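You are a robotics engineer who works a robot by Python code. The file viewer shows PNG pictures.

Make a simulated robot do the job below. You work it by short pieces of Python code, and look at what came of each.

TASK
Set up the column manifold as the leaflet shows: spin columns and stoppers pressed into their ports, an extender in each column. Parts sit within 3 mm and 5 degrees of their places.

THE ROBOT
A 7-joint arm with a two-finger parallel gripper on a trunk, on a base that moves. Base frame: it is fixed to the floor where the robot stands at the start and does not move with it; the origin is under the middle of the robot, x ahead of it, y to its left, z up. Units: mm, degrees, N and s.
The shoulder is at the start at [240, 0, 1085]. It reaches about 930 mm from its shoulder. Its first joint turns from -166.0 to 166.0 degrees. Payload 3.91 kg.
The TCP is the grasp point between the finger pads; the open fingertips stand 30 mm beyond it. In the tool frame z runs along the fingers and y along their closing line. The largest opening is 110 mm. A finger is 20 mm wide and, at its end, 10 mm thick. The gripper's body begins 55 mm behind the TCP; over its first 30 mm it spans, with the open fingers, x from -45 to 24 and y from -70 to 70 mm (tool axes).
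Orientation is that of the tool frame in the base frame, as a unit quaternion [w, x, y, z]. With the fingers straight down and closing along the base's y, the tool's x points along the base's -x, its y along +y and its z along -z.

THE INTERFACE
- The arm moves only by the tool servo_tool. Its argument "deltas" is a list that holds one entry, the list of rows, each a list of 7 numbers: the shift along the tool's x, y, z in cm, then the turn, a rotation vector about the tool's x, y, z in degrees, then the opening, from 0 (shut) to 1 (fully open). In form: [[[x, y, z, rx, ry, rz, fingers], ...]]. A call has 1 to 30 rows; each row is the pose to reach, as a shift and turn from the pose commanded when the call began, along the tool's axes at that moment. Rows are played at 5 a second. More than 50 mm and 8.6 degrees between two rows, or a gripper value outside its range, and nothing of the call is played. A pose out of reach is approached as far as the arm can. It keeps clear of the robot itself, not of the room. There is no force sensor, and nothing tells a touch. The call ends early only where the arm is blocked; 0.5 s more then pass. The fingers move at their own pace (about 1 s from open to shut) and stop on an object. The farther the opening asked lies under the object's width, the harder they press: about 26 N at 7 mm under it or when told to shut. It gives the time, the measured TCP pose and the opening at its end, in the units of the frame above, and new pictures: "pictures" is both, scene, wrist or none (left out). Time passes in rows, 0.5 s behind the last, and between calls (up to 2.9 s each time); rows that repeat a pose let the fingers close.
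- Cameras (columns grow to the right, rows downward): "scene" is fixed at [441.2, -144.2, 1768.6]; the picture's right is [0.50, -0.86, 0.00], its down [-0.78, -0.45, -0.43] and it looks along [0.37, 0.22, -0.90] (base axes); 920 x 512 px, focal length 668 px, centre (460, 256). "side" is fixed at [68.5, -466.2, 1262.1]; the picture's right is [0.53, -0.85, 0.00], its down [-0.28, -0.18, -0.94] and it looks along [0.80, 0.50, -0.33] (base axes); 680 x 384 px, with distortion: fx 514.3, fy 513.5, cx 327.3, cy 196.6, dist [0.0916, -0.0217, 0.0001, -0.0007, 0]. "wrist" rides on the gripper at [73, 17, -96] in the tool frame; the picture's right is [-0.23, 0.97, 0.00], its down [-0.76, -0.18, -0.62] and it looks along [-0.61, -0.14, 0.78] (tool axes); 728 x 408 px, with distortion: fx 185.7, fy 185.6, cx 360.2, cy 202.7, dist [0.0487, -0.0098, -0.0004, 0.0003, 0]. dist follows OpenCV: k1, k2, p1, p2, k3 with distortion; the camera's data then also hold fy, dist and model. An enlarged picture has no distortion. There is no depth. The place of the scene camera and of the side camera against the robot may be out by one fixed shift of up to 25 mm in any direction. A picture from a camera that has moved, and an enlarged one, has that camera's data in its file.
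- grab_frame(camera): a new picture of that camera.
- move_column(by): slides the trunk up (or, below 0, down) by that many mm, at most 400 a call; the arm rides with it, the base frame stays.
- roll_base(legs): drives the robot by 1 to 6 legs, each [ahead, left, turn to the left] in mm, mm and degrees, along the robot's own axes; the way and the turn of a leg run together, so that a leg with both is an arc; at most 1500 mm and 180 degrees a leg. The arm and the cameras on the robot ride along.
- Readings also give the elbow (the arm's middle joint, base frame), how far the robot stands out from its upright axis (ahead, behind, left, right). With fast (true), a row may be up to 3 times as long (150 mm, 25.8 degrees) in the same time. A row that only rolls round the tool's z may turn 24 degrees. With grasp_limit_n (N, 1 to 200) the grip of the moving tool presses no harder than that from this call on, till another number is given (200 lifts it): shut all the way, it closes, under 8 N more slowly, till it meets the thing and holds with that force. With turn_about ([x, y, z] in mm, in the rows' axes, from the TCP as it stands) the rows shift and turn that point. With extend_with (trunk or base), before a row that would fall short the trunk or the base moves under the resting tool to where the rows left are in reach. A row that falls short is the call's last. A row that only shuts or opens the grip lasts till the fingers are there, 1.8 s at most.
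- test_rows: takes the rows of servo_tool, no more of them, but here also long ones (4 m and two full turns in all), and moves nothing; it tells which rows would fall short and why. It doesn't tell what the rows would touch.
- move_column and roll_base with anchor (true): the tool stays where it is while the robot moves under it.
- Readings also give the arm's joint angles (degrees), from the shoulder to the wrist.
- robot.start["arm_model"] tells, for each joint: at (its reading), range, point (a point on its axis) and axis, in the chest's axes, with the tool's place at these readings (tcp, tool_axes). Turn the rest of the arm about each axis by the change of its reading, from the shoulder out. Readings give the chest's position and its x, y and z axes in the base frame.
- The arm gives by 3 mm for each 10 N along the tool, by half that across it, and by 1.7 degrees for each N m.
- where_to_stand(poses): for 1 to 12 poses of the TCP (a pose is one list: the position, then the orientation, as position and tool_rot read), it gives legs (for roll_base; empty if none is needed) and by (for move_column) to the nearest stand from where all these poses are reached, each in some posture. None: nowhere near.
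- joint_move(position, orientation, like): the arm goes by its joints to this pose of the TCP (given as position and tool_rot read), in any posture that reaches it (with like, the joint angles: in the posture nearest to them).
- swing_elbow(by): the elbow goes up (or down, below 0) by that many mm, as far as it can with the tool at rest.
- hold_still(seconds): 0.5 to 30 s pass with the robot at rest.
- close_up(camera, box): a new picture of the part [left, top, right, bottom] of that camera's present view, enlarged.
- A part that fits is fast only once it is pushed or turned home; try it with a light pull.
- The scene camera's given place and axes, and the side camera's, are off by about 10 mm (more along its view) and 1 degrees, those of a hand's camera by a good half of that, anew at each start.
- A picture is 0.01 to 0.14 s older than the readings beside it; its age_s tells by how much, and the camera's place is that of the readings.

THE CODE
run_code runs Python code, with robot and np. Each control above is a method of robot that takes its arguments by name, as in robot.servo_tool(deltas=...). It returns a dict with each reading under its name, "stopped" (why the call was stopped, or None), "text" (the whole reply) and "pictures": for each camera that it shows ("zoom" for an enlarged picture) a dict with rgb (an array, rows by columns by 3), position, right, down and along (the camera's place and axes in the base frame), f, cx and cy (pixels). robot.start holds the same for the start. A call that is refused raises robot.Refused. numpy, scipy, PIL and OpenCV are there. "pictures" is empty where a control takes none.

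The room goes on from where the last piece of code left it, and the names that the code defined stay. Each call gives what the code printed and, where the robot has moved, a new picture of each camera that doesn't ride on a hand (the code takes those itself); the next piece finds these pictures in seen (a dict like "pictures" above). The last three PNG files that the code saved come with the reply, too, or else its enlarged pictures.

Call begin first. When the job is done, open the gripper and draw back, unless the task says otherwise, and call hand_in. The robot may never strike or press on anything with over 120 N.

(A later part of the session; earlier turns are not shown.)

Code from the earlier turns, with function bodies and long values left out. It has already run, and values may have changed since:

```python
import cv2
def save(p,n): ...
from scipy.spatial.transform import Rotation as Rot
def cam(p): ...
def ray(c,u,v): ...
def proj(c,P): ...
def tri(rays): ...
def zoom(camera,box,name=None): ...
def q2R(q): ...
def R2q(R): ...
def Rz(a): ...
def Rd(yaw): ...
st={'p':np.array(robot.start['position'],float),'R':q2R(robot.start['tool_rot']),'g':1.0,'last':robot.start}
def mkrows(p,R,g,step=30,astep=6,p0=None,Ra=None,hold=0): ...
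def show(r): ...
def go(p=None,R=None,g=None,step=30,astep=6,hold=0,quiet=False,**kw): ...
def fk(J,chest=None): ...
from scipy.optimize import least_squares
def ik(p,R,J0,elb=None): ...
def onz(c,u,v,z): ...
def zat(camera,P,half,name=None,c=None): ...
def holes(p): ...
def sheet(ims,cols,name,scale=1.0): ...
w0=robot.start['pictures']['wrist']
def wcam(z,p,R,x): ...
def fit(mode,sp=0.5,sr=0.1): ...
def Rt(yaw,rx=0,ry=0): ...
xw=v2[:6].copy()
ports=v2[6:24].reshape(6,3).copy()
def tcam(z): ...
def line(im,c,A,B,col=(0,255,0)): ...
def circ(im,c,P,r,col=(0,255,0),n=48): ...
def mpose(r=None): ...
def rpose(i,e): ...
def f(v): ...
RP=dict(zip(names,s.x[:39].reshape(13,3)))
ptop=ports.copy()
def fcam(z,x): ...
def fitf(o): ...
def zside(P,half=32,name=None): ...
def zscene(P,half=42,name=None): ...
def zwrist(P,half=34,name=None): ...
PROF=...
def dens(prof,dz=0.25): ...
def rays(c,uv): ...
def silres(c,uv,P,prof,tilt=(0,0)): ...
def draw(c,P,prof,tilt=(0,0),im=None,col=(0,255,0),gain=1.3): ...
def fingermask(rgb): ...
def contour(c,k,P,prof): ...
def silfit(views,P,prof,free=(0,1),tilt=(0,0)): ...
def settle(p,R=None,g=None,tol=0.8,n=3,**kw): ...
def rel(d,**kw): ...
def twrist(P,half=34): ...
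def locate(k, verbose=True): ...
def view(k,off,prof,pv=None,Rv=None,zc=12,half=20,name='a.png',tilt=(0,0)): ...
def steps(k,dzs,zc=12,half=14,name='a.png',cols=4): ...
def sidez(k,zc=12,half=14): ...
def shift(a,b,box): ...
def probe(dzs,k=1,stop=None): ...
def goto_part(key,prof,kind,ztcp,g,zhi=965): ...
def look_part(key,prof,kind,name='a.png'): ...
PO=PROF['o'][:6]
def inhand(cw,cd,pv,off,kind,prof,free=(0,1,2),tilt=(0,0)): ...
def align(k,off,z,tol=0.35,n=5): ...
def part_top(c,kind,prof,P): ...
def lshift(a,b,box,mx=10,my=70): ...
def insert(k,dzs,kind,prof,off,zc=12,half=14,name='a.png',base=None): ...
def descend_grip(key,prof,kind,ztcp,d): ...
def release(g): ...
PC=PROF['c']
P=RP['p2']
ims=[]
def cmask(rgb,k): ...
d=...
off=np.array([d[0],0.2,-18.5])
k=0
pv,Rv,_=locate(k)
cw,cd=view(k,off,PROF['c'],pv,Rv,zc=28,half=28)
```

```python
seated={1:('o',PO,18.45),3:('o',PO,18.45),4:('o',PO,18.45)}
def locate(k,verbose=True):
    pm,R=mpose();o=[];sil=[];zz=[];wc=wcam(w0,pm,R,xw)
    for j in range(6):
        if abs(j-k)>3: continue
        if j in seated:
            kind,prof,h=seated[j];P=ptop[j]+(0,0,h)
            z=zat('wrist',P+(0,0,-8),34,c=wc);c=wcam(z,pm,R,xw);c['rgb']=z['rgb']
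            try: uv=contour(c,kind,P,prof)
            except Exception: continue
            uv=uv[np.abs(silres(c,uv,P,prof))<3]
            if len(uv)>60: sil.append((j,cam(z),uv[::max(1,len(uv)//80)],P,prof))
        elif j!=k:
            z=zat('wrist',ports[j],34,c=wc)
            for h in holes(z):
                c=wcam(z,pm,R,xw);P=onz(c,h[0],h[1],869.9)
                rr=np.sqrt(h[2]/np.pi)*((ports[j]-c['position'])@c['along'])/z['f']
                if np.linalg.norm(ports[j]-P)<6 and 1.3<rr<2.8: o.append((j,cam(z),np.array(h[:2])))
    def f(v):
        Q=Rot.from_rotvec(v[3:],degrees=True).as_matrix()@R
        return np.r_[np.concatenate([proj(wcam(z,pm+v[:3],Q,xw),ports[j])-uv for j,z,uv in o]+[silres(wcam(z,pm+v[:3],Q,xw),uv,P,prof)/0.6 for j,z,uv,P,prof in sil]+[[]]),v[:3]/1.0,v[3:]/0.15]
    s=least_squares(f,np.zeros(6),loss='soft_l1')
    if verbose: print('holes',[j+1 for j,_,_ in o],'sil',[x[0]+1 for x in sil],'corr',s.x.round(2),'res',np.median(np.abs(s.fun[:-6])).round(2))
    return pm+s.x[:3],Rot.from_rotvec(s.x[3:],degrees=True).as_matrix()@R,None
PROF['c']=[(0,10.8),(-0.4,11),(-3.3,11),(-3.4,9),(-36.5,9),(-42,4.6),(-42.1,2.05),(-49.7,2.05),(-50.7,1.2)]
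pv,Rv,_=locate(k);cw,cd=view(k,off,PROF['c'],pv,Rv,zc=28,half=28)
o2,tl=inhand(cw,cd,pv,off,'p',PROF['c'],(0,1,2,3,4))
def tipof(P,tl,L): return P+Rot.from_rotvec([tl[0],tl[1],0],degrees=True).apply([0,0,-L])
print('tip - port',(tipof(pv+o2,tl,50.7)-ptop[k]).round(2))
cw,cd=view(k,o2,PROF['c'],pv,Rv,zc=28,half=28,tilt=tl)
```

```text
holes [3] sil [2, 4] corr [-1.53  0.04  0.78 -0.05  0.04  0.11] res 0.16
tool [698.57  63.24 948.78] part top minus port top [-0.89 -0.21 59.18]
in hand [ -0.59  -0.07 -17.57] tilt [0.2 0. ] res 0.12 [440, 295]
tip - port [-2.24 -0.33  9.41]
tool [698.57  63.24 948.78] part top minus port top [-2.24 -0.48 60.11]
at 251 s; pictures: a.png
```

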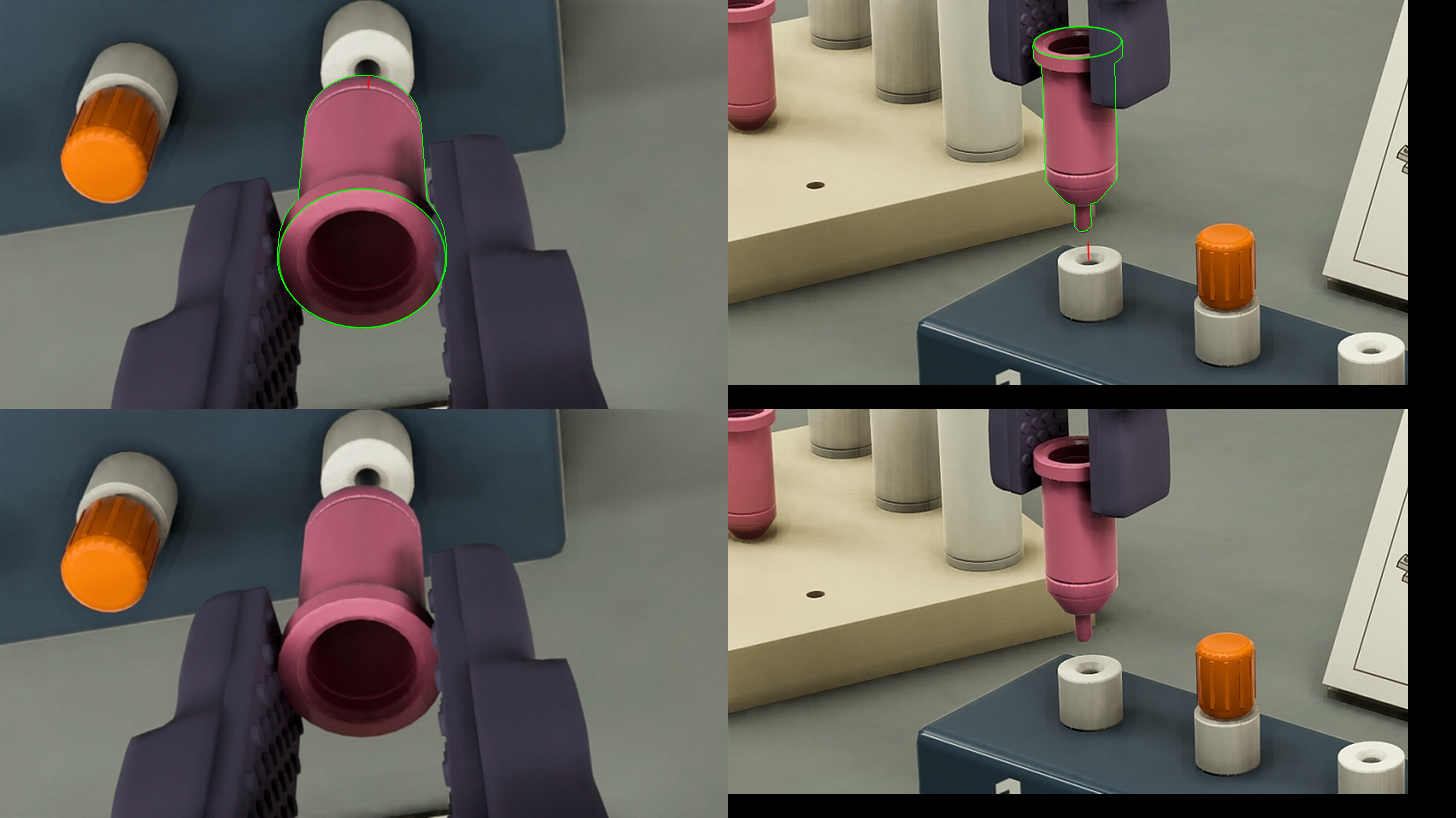

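```python
off=o2.copy()
def align_tip(k,off,kind,prof,L,ztip,ptarget=None,tol=0.45,n=4,zc=24,half=26):
    T=ptop[k] if ptarget is None else ptarget
    for i in range(n+1):
        pv,Rv,_=locate(k,False)
        z=zat('wrist',pv+(0,0,-32),34,c=wcam(w0,pv,Rv,xw));cw=wcam(z,pv,Rv,xw);cw['rgb']=z['rgb'];cd=zside(ptop[k]+(0,0,zc),half)
        off,tl=inhand(cw,cd,pv,off,kind,prof,(0,1,2,3,4))
        e=T+(0,0,ztip)-tipof(pv+off,tl,L);print('   tip err',e.round(2),'cmd',st['p'].round(1),'vis',pv.round(1))
        if (np.abs(e[:2]).max()<tol and abs(e[2])<1.2) or i==n: break
        rel(e*(0.9 if i==0 else 0.7),step=4,hold=3,quiet=True)
    view(k,off,prof,pv,Rv,zc=zc,half=half,tilt=tl,name='b.png')
    return off,tl,pv
off,tl,pv=align_tip(k,off,'p',PROF['c'],50.7,2.0)
```

```text
in hand [ -0.42  -0.08 -17.78] tilt [0.1 0.1] res 0.11 [452, 322]
   tip err [ 2.08  0.36 -7.16] cmd [699.5  63.6 950. ] vis [698.6  63.2 948.7]
in hand [ -0.56  -0.09 -17.62] tilt [ 0.1 -0.2] res 0.1 [436, 329]
   tip err [ 0.68 -0.42 -1.97] cmd [701.3  64.  943.6] vis [699.9  64.  943.4]
in hand [ -0.3   -0.14 -17.94] tilt [0. 0.] res 0.12 [453, 335]
   tip err [-0.16 -1.06 -0.95] cmd [701.8  63.7 942.2] vis [700.7  64.8 942.7]
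in hand [ -0.59  -0.01 -17.5 ] tilt [-0.2  0.2] res 0.11 [437, 333]
   tip err [ 0.66  0.64 -0.15] cmd [701.7  62.9 941.5] vis [700.3  63.2 941.4]
in hand [ -0.71  -0.05 -17.39] tilt [ 0.1 -0.2] res 0.12 [450, 329]
   tip err [ 0.37  0.42 -0.14] cmd [702.2  63.4 941.4] vis [700.4  63.1 941.3]
tool [700.41  63.14 941.33] part top minus port top [-0.52 -0.55 52.84]
at 255 s; pictures: scene, side, b.png
```

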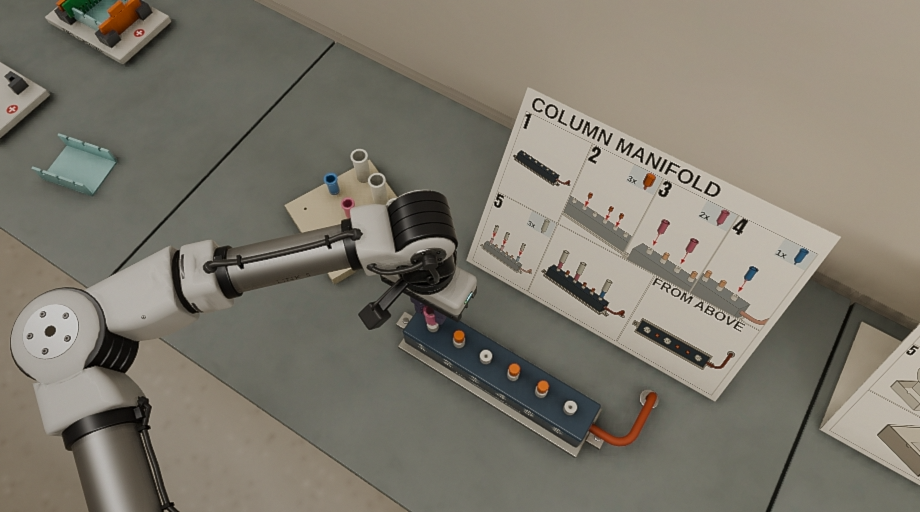

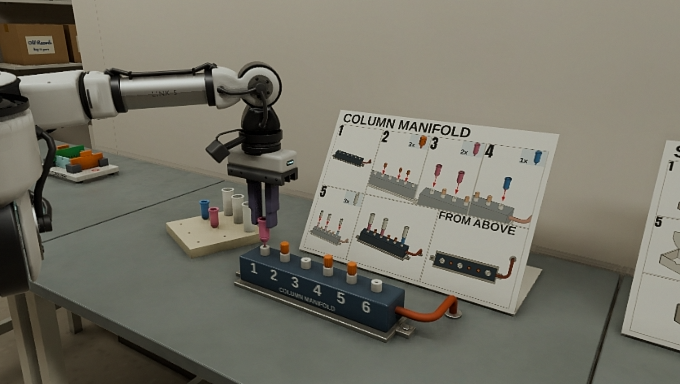

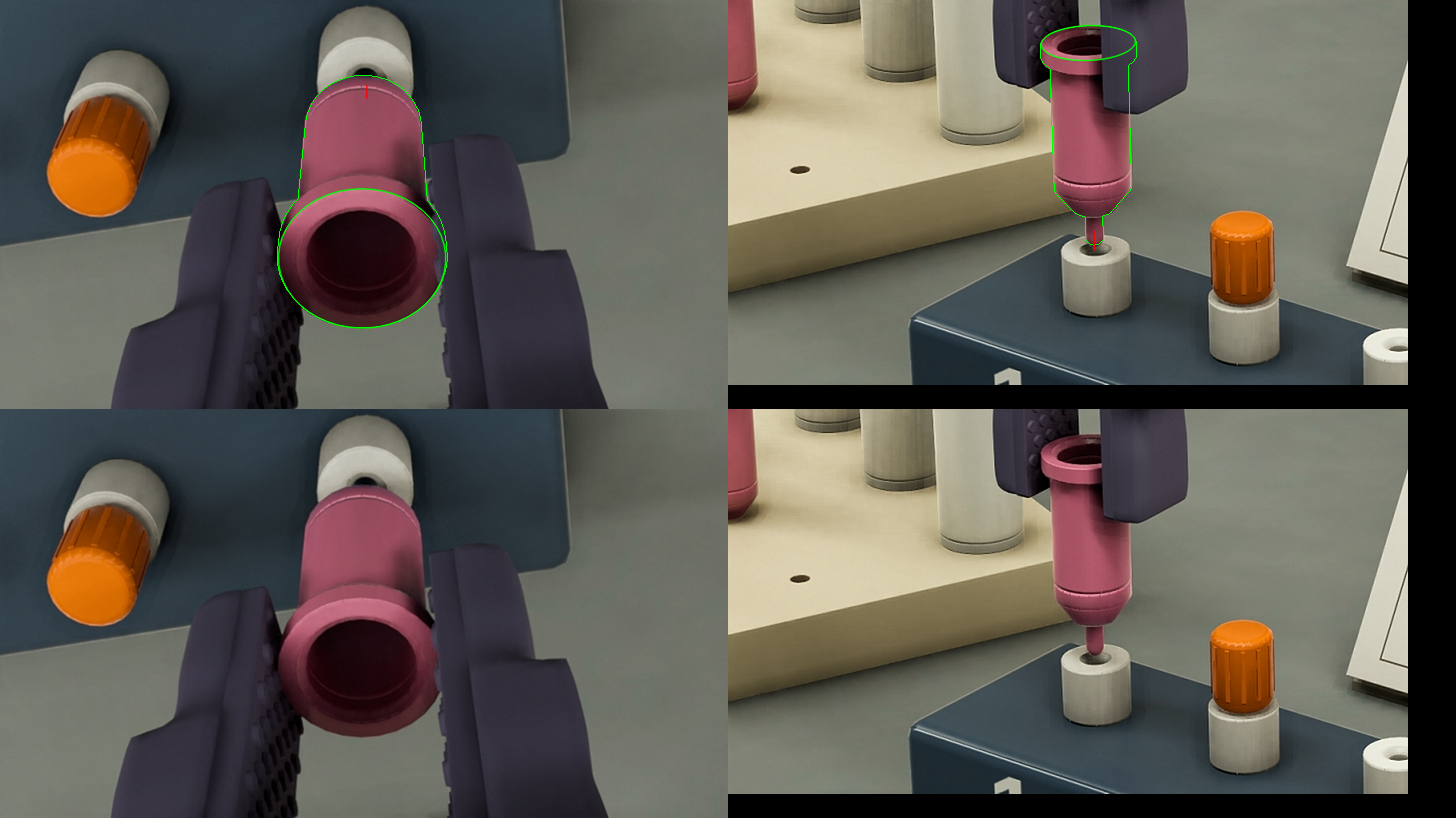

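```python
def insert2(k,dzs,kind,prof,off,L,zc=24,half=26,name='a.png',corr=True,T=None):
    ims=[];out=[];lat=np.zeros(2);T=ptop[k] if T is None else T;tl=(0,0);tgt=T[:2]-off[:2]
    for dz in dzs:
        r=rel((lat[0],lat[1],dz),step=1.5,hold=2,quiet=True);pv,Rv,_=locate(k,False)
        z=zat('wrist',pv+(0,0,-32),34,c=wcam(w0,pv,Rv,xw));cw=wcam(z,pv,Rv,xw);cw['rgb']=z['rgb'];cd=zside(ptop[k]+(0,0,zc),half)
        P=pv+off;tl=np.array(tl,float)
        for lim in (3,0.8):
            vs=[]
            for c in (cw,cd):
                uv=contour(c,kind,P,prof);vs.append((c,uv[np.abs(silres(c,uv,P,prof,tl))<lim]))
            x,e,m=silfit(vs,P,prof,(0,1,2,3,4),tl);P=x[:3];tl=x[3:]
        zt=part_top(cd,kind,prof,np.array([T[0],T[1],P[2]]))[1]
        print('cmd',st['p'].round(1),'vis',pv.round(1),'lag %.2f'%(pv[2]-st['p'][2]),'| top',(P-T).round(2),'side h %.2f'%(zt-T[2]),'tilt',tl.round(1),r['opening'],r['stopped'] or '')
        lat=np.clip(0.5*(T[:2]-P[:2]),-0.5,0.5) if corr else np.zeros(2)
        ims.append(np.clip(cd['rgb'][:,220:460]*1.4,0,255).astype(np.uint8));out.append((st['p'][2],pv[2],zt))
        if r['stopped'] or np.abs(tl).max()>4: break
    sheet(ims[-12:],6,name);return out
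rel((-0.5,0.2,0),quiet=True)
o=insert2(k,[-2,-2,-2,-2,-1.5,-1.5,-1.5],'p',PROF['c'],off,50.7)
```

```text
cmd [701.7  63.6 939.4] vis [699.6  62.7 938.8] lag -0.60 | top [-1.43 -0.92 50.42] side h 49.59 tilt [-0.  -0.3] 20.4 
cmd [702.2  64.  937.4] vis [700.7  63.4 936.9] lag -0.51 | top [-0.28 -0.29 48.44] side h 48.12 tilt [-0.  -0.1] 20.4 
cmd [702.3  64.2 935.4] vis [700.6  63.4 936. ] lag 0.56 | top [-0.29 -0.32 47.31] side h 47.10 tilt [ 0.2 -0.3] 20.4 
cmd [702.4  64.3 933.4] vis [701.   63.5 934.1] lag 0.68 | top [ 0.18 -0.12 45.37] side h 45.42 tilt [-0.3 -0.3] 20.4 
cmd [702.3  64.4 931.9] vis [701.3  64.  933.2] lag 1.27 | top [ 0.73  0.18 44.24] side h 44.23 tilt [-0.1  0.5] 20.4 
cmd [702.   64.3 930.4] vis [700.6  64.  931.9] lag 1.49 | top [ 0.27  0.12 42.63] side h 42.51 tilt [-0.2  0.3] 20.4 
cmd [701.8  64.3 928.9] vis [700.5  64.  932. ] lag 3.13 | top [ 0.24  0.08 42.68] side h 42.58 tilt [-0.4  0.3] 20.4
at 262 s; pictures: scene, side, a.png
```

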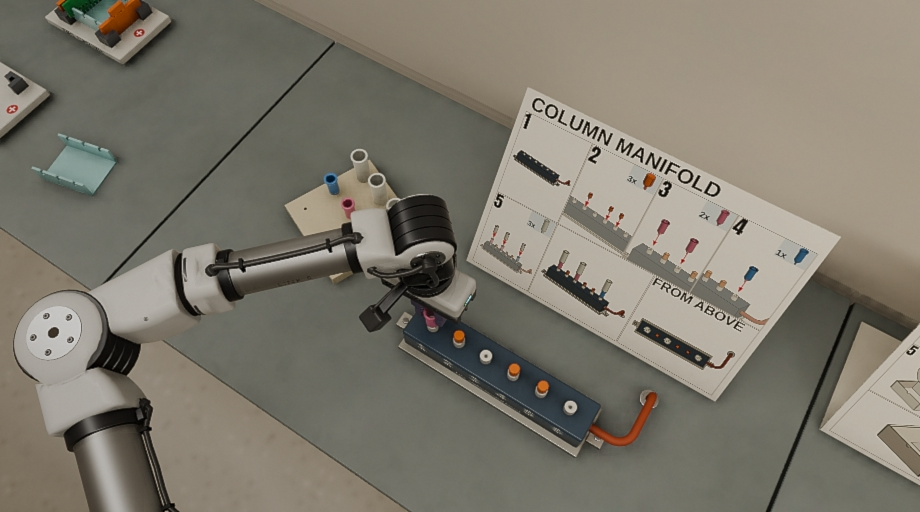

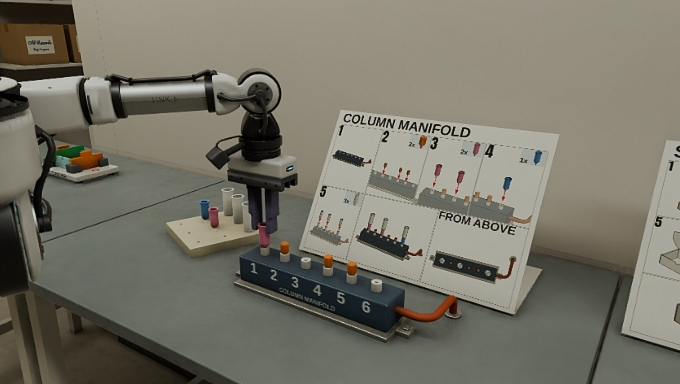

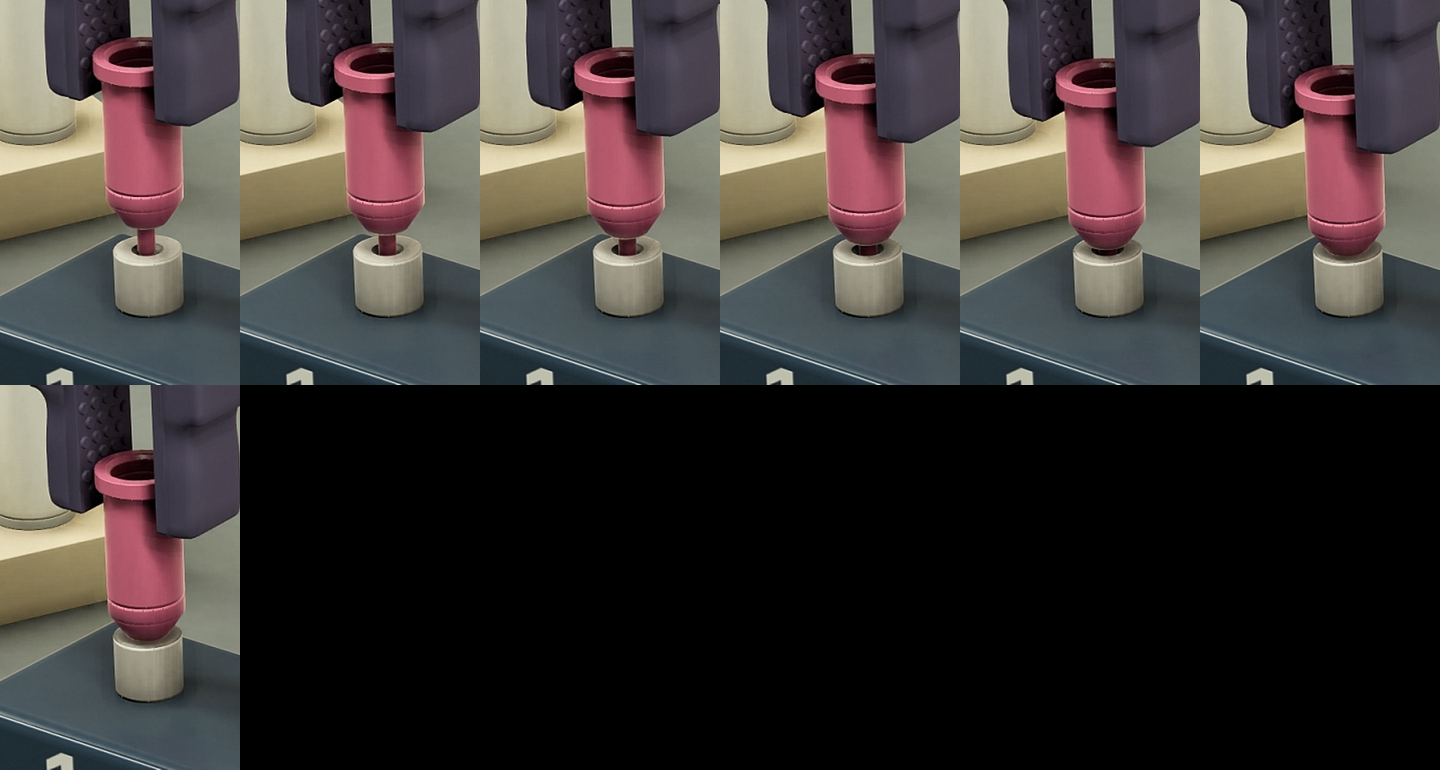

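```python
rel((-0.5,-0.1,0),quiet=True)
o=insert2(k,[-3,5.5,1.2,0.8],'p',PROF['c'],off,50.7,corr=False)
```

```text
cmd [701.3  64.2 925.9] vis [700.6  64.  932. ] lag 6.06 | top [ 0.28  0.03 42.67] side h 42.60 tilt [0.5 0.1] 20.4 
cmd [701.3  64.2 931.4] vis [700.5  64.  931.9] lag 0.47 | top [ 0.11  0.09 42.72] side h 42.49 tilt [-0.3  0.3] 20.4 
cmd [701.3  64.2 932.6] vis [700.4  64.  932.1] lag -0.48 | top [ 0.27  0.   42.58] side h 42.53 tilt [0.2 0.3] 20.4 
cmd [701.3  64.2 933.4] vis [700.3  64.3 934.7] lag 1.26 | top [-0.2   0.52 45.66] side h 45.55 tilt [-0.2 -0.1] 20.4
at 266 s; pictures: scene, side, a.png
```

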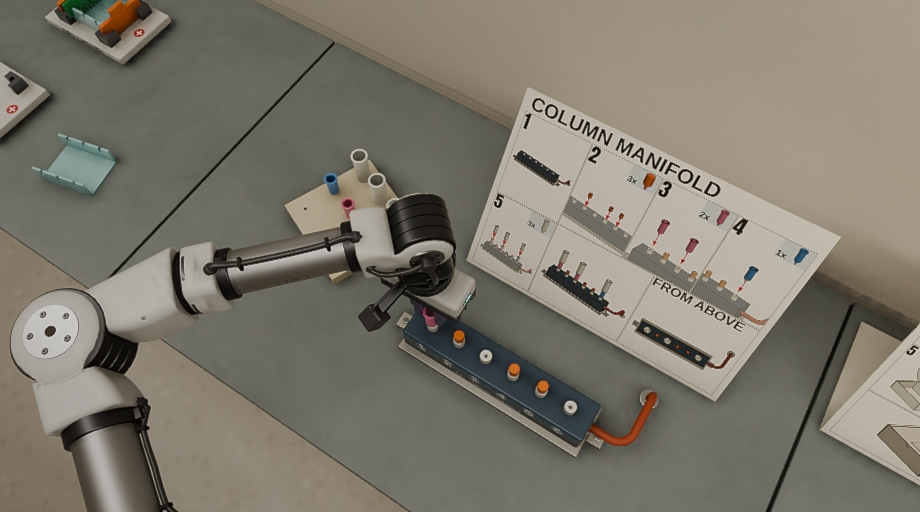

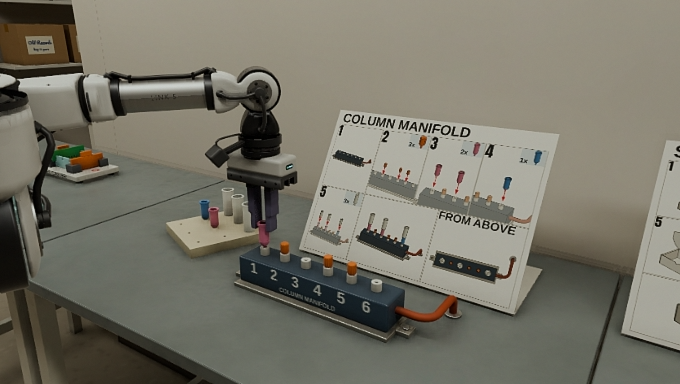

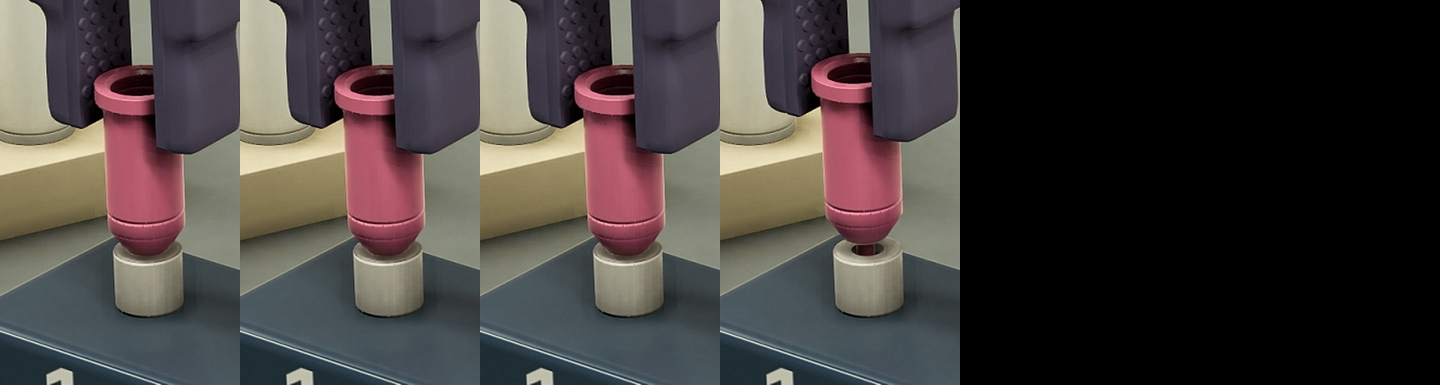

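```python
o=insert2(k,[4.5,-2.5,-2,-1.5,-1.5,-1.5,-3.5],'p',PROF['c'],off,50.7)
```

```text
cmd [701.3  64.2 937.9] vis [700.1  64.8 938.9] lag 0.97 | top [-0.63  1.05 50.07] side h 50.10 tilt [ 0.1 -0.4] 20.4 
cmd [701.7  63.7 935.4] vis [700.7  63.8 936.8] lag 1.35 | top [-0.06  0.1  48.01] side h 47.97 tilt [-0.  -0.4] 20.4 
cmd [701.7  63.6 933.4] vis [700.2  63.5 934.5] lag 1.13 | top [-0.73 -0.25 45.98] side h 45.73 tilt [ 0.1 -0.8] 20.4 
cmd [702.1  63.7 931.9] vis [700.1  63.9 932.3] lag 0.37 | top [-0.58  0.17 43.44] side h 43.15 tilt [-0.2 -0.4] 20.4 
cmd [702.3  63.6 930.4] vis [700.5  64.2 932.6] lag 2.16 | top [ 0.23  0.24 43.19] side h 43.38 tilt [ 0.4 -0.4] 20.4 
cmd [702.2  63.5 928.9] vis [700.6  63.9 931.4] lag 2.51 | top [-0.12 -0.02 42.6 ] side h 42.59 tilt [ 0.3 -0.4] 20.4 
cmd [702.3  63.5 925.4] vis [700.8  63.7 931.3] lag 5.87 | top [-0.02 -0.11 42.63] side h 42.51 tilt [ 0.1 -0.1] 20.4
at 273 s; pictures: scene, side, a.png
```

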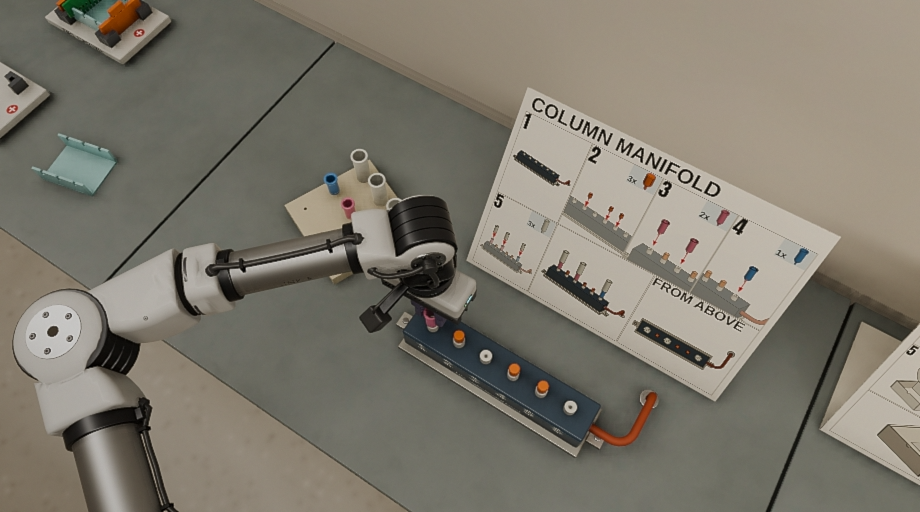

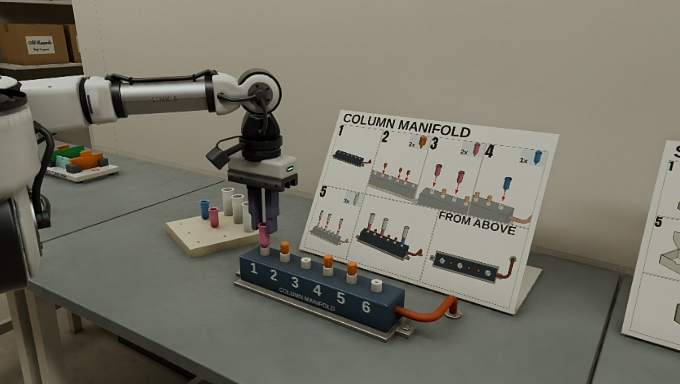

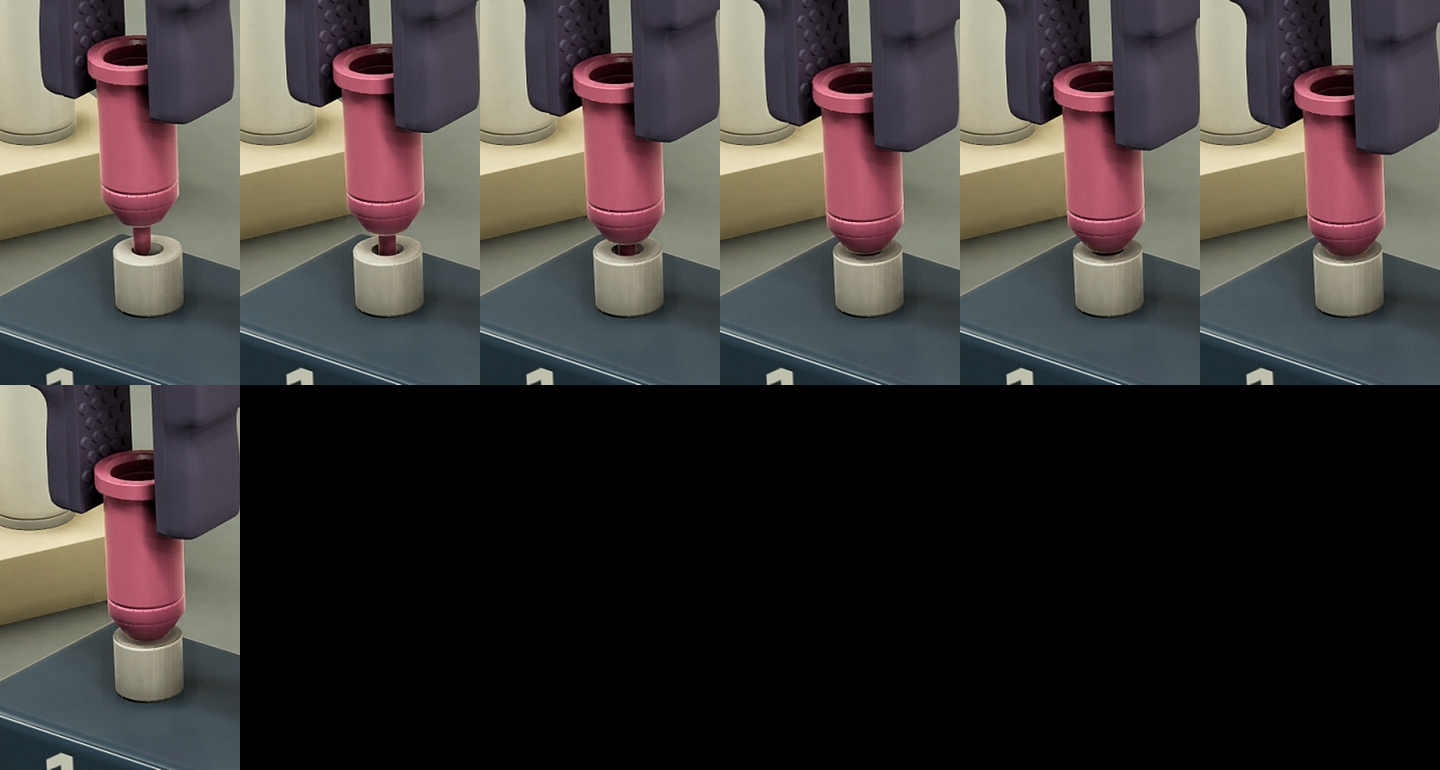

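```python
o=insert2(k,[4.8,0.9,0.6],'p',PROF['c'],off,50.7,corr=False)
```

```text
cmd [702.3  63.5 930.2] vis [700.6  64.  931.6] lag 1.42 | top [ 0.19  0.12 42.55] side h 42.62 tilt [-0.4  0.1] 20.4 
cmd [702.3  63.5 931.1] vis [700.7  63.8 931.4] lag 0.28 | top [-0.06 -0.11 42.74] side h 42.57 tilt [ 0.2 -0.1] 20.4 
cmd [702.3  63.5 931.7] vis [700.7  63.8 931.4] lag -0.30 | top [-0.04 -0.   42.7 ] side h 42.53 tilt [-0.3  0. ] 20.4
at 275 s; pictures: scene, side, a.png
```

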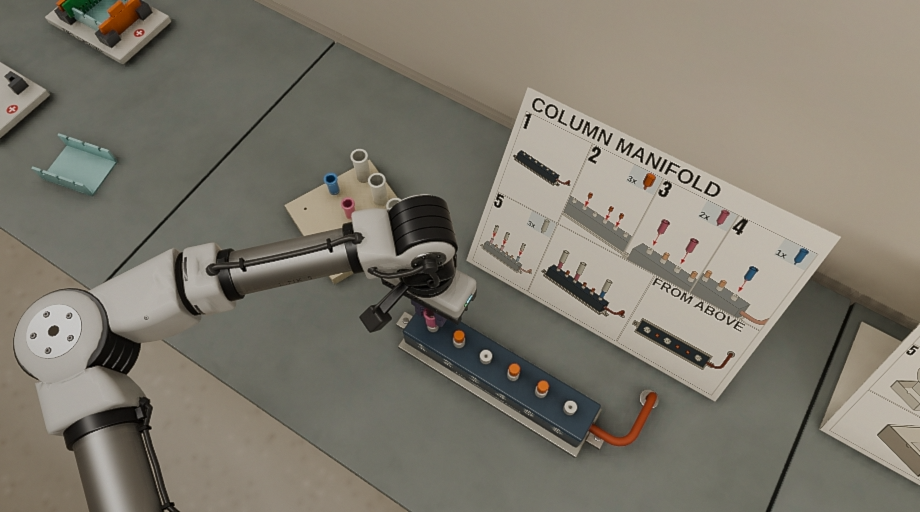

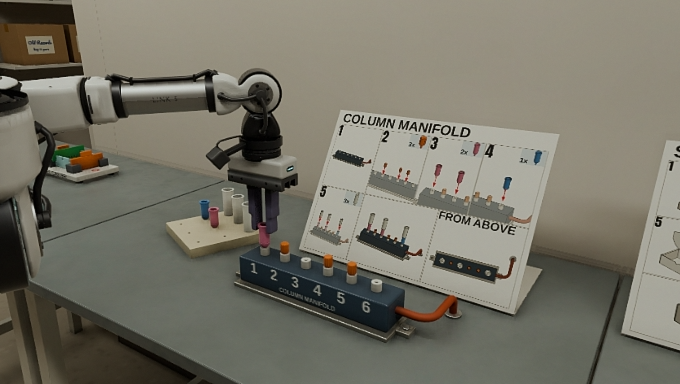

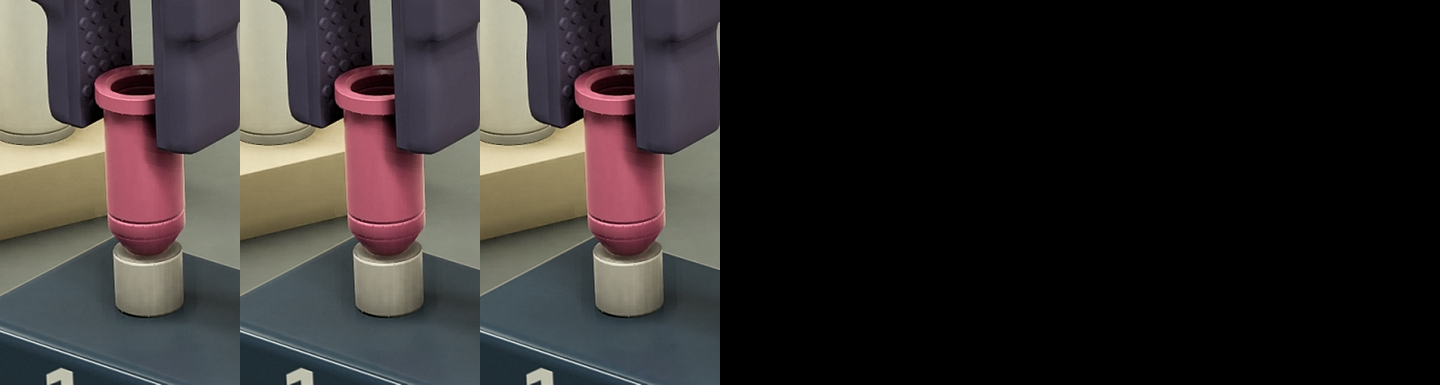

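```python
rel((0,0,-3.5),step=2,hold=1,quiet=True);rel((0,0,1.7),step=2,hold=1,quiet=True)
go(g=0.37,hold=3,quiet=True);rel((0,0,25),step=8,quiet=True)
PC=PROF['c'][:6]
c=sidez(k,24,26);save(c,'b.png')
print('after release',np.array(part_top(c,'p',PC,ptop[k]+(0,0,42.5)))-(0,871.1))
seated[0]=('p',PC,42.55)
d=goto_part('p1',PC,'p',880.5,0.37,zhi=985)
d=descend_grip('p1',PC,'p',880.5,d)
```

```text
after release [ 0.04758645 42.59888851]
t 284.7 pos [806.4, 284.9, 910.7] cmd [807.7 284.4 911.5] rot err [ 0.    0.   -0.11] open 40.7 stop None elbow [442.7, 297.0, 1090.5] J [-60.9, 93.0, 87.6, 68.5, -92.0, -93.3, -7.6] chest [141.5, -0.0, 1071.2]
part minus tcp [  1.87  -1.18 -48.1 ] fit 0.07
t 286.2 pos [807.4, 283.5, 878.1] cmd [808.7 283.8 880.5] rot err [ 0.    0.   -0.11] open 40.7 stop None elbow [443.9, 293.9, 1075.8] J [-60.8, 89.4, 88.9, 68.5, -89.1, -90.8, -7.6] chest [140.4, 0.3, 1081.1]
part minus tcp [ -0.22  -1.13 -15.5 ] fit 0.12
part minus tcp [  0.18  -0.34 -17.9 ] fit 0.08
at 287 s; pictures: scene, side, b.png, a.png
```

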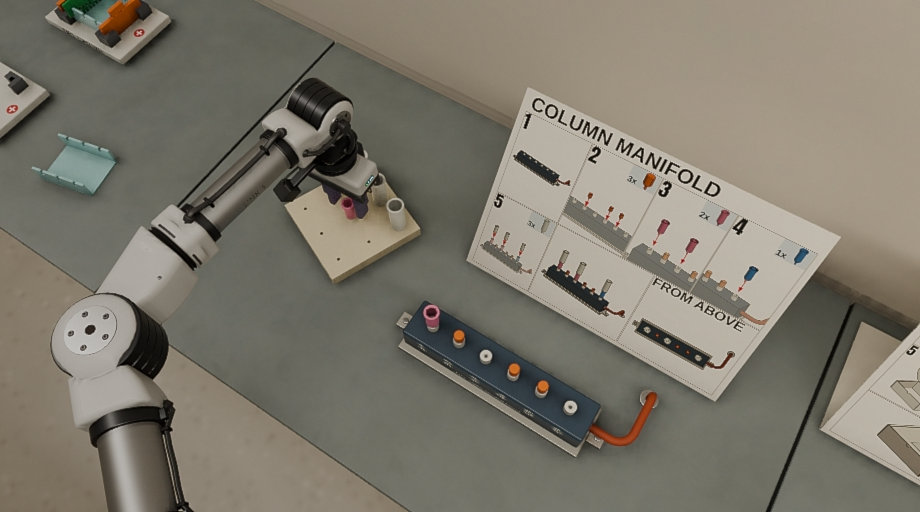

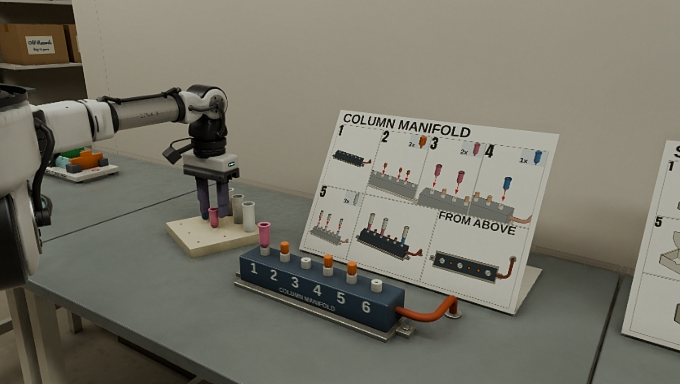

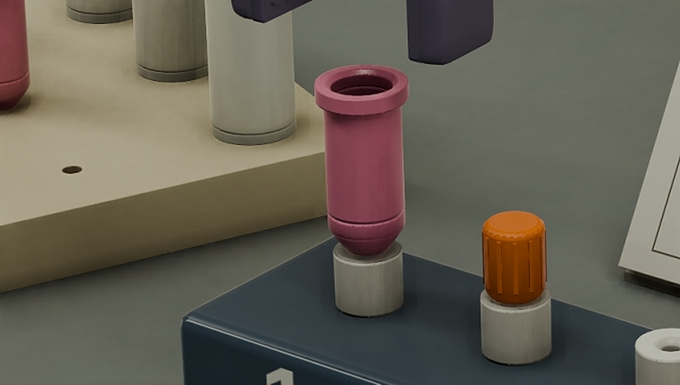

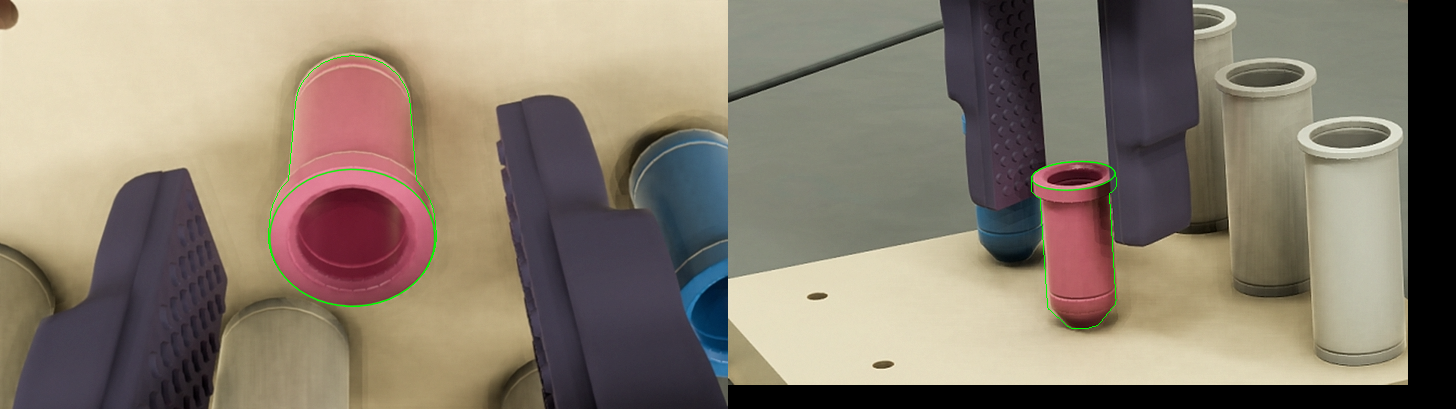

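```python
def carry(k,off,zhover,zhi):
    r=go(g=0.0,hold=4)
    rel((0,0,15),step=4,quiet=True)
    go((st['p'][0],st['p'][1],zhi),step=20,quiet=True)
    go((ports[k][0]-off[0],ports[k][1],zhi),step=25,quiet=True)
    go((ports[k][0]-off[0],ports[k][1],zhover),step=10,hold=3)
k=2;off=np.array([d[0],0,-17.8])
carry(k,off,950,1010)
off,tl,pv=align_tip(k,off,'p',PROF['c'],50.7,2.0)
```

```text
t 288.7 pos [809.4, 282.5, 880.5] cmd [808.6 283.1 880.5] rot err [0. 0. 0.] open 20.3 stop None elbow [444.9, 297.7, 1080.2] J [-60.7, 89.5, 88.8, 68.5, -89.1, -90.8, -7.7] chest [140.4, 0.3, 1081.1]
t 296.4 pos [696.0, -24.3, 949.7] cmd [696.8 -24.7 950. ] rot err [0. 0. 0.] open 20.3 stop None elbow [481.1, 263.8, 1126.4] J [-53.4, 96.5, 83.7, 111.7, -98.3, -93.3, -58.9] chest [139.8, 0.6, 1083.6]
in hand [ -1.31   0.08 -16.04] tilt [-0.3  0.5] res 0.13 [449, 331]
   tip err [ 2.46 -0.78 -9.81] cmd [696.8 -24.7 950. ] vis [696.3 -23.7 949.6]
in hand [ -1.28   0.11 -16.2 ] tilt [-0.2  0.1] res 0.12 [451, 344]
   tip err [-1.16  0.2  -1.72] cmd [699.  -25.4 941.2] vis [699.5 -24.8 941.7]
in hand [ -1.32   0.19 -16.13] tilt [-0.5  0. ] res 0.12 [452, 343]
   tip err [-0.28  0.93 -0.57] cmd [698.2 -25.2 940. ] vis [698.6 -25.3 940.5]
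in hand [ -1.22   0.11 -16.24] tilt [-0.4  0.2] res 0.13 [449, 351]
   tip err [ 0.33 -0.02 -0.5 ] cmd [698.  -24.6 939.6] vis [698.1 -24.5 940.5]
tool [698.11 -24.45 940.53] part top minus port top [-0.12  0.33 53.19]
at 300 s; pictures: scene, side, b.png
```

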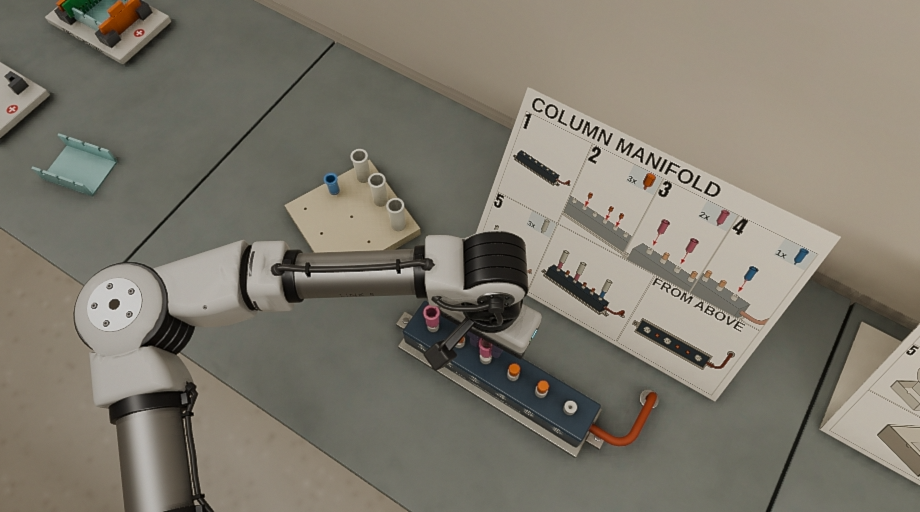

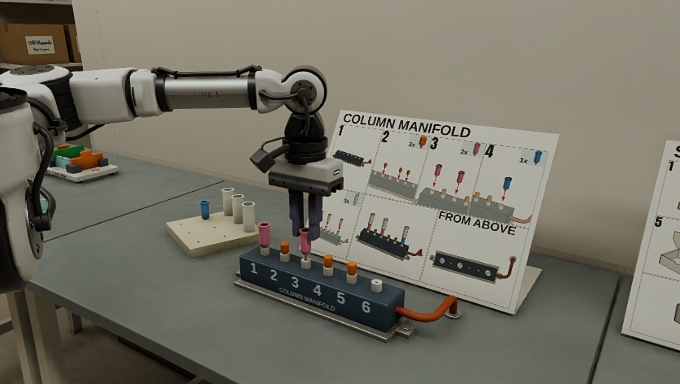

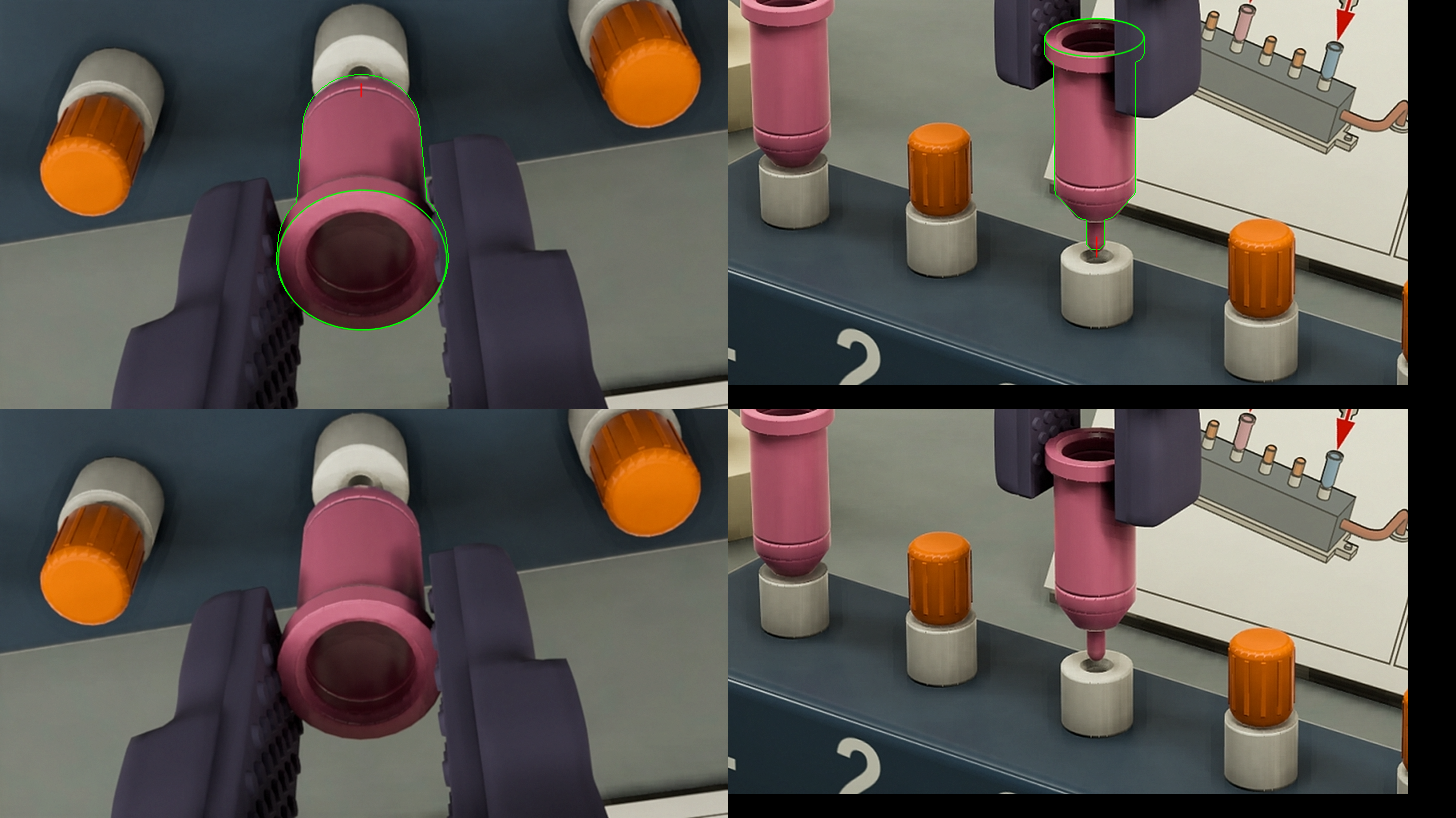

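```python
o=insert2(k,[-2,-2,-2,-2,-1.5,-1.5,-1.5,-3],'p',PROF['c'],off,50.7)
```

```text
cmd [698.  -24.6 937.6] vis [697.3 -24.9 938.4] lag 0.84 | top [-0.85 -0.16 51.01] side h 50.40 tilt [-0.3  0.4] 20.3 
cmd [698.5 -24.5 935.6] vis [697.9 -25.3 936.5] lag 0.91 | top [-0.27 -0.57 49.01] side h 48.71 tilt [-0.  -0.3] 20.3 
cmd [698.6 -24.2 933.6] vis [697.9 -25.  934.4] lag 0.86 | top [-0.3  -0.26 47.05] side h 46.71 tilt [-0.2 -0.2] 20.3 
cmd [698.7 -24.1 931.6] vis [697.6 -24.9 931.7] lag 0.09 | top [-0.63 -0.21 44.22] side h 43.95 tilt [-0.1 -0.5] 20.3 
cmd [699.1 -24.  930.1] vis [697.6 -24.9 929.8] lag -0.24 | top [-0.69 -0.12 42.49] side h 42.07 tilt [-0.3 -0.6] 20.3 
cmd [699.4 -23.9 928.6] vis [698.  -24.6 930.2] lag 1.65 | top [-0.27  0.04 42.77] side h 42.64 tilt [-0.1 -0.6] 20.3 
cmd [699.5 -24.  927.1] vis [698.1 -24.5 930.2] lag 3.18 | top [-0.22  0.13 42.8 ] side h 42.65 tilt [-0.3 -0.4] 20.3 
cmd [699.7 -24.  924.1] vis [698.3 -24.6 930.1] lag 6.06 | top [-0.13  0.08 42.83] side h 42.64 tilt [-0.1 -0.1] 20.3
at 307 s; pictures: scene, side, a.png
```

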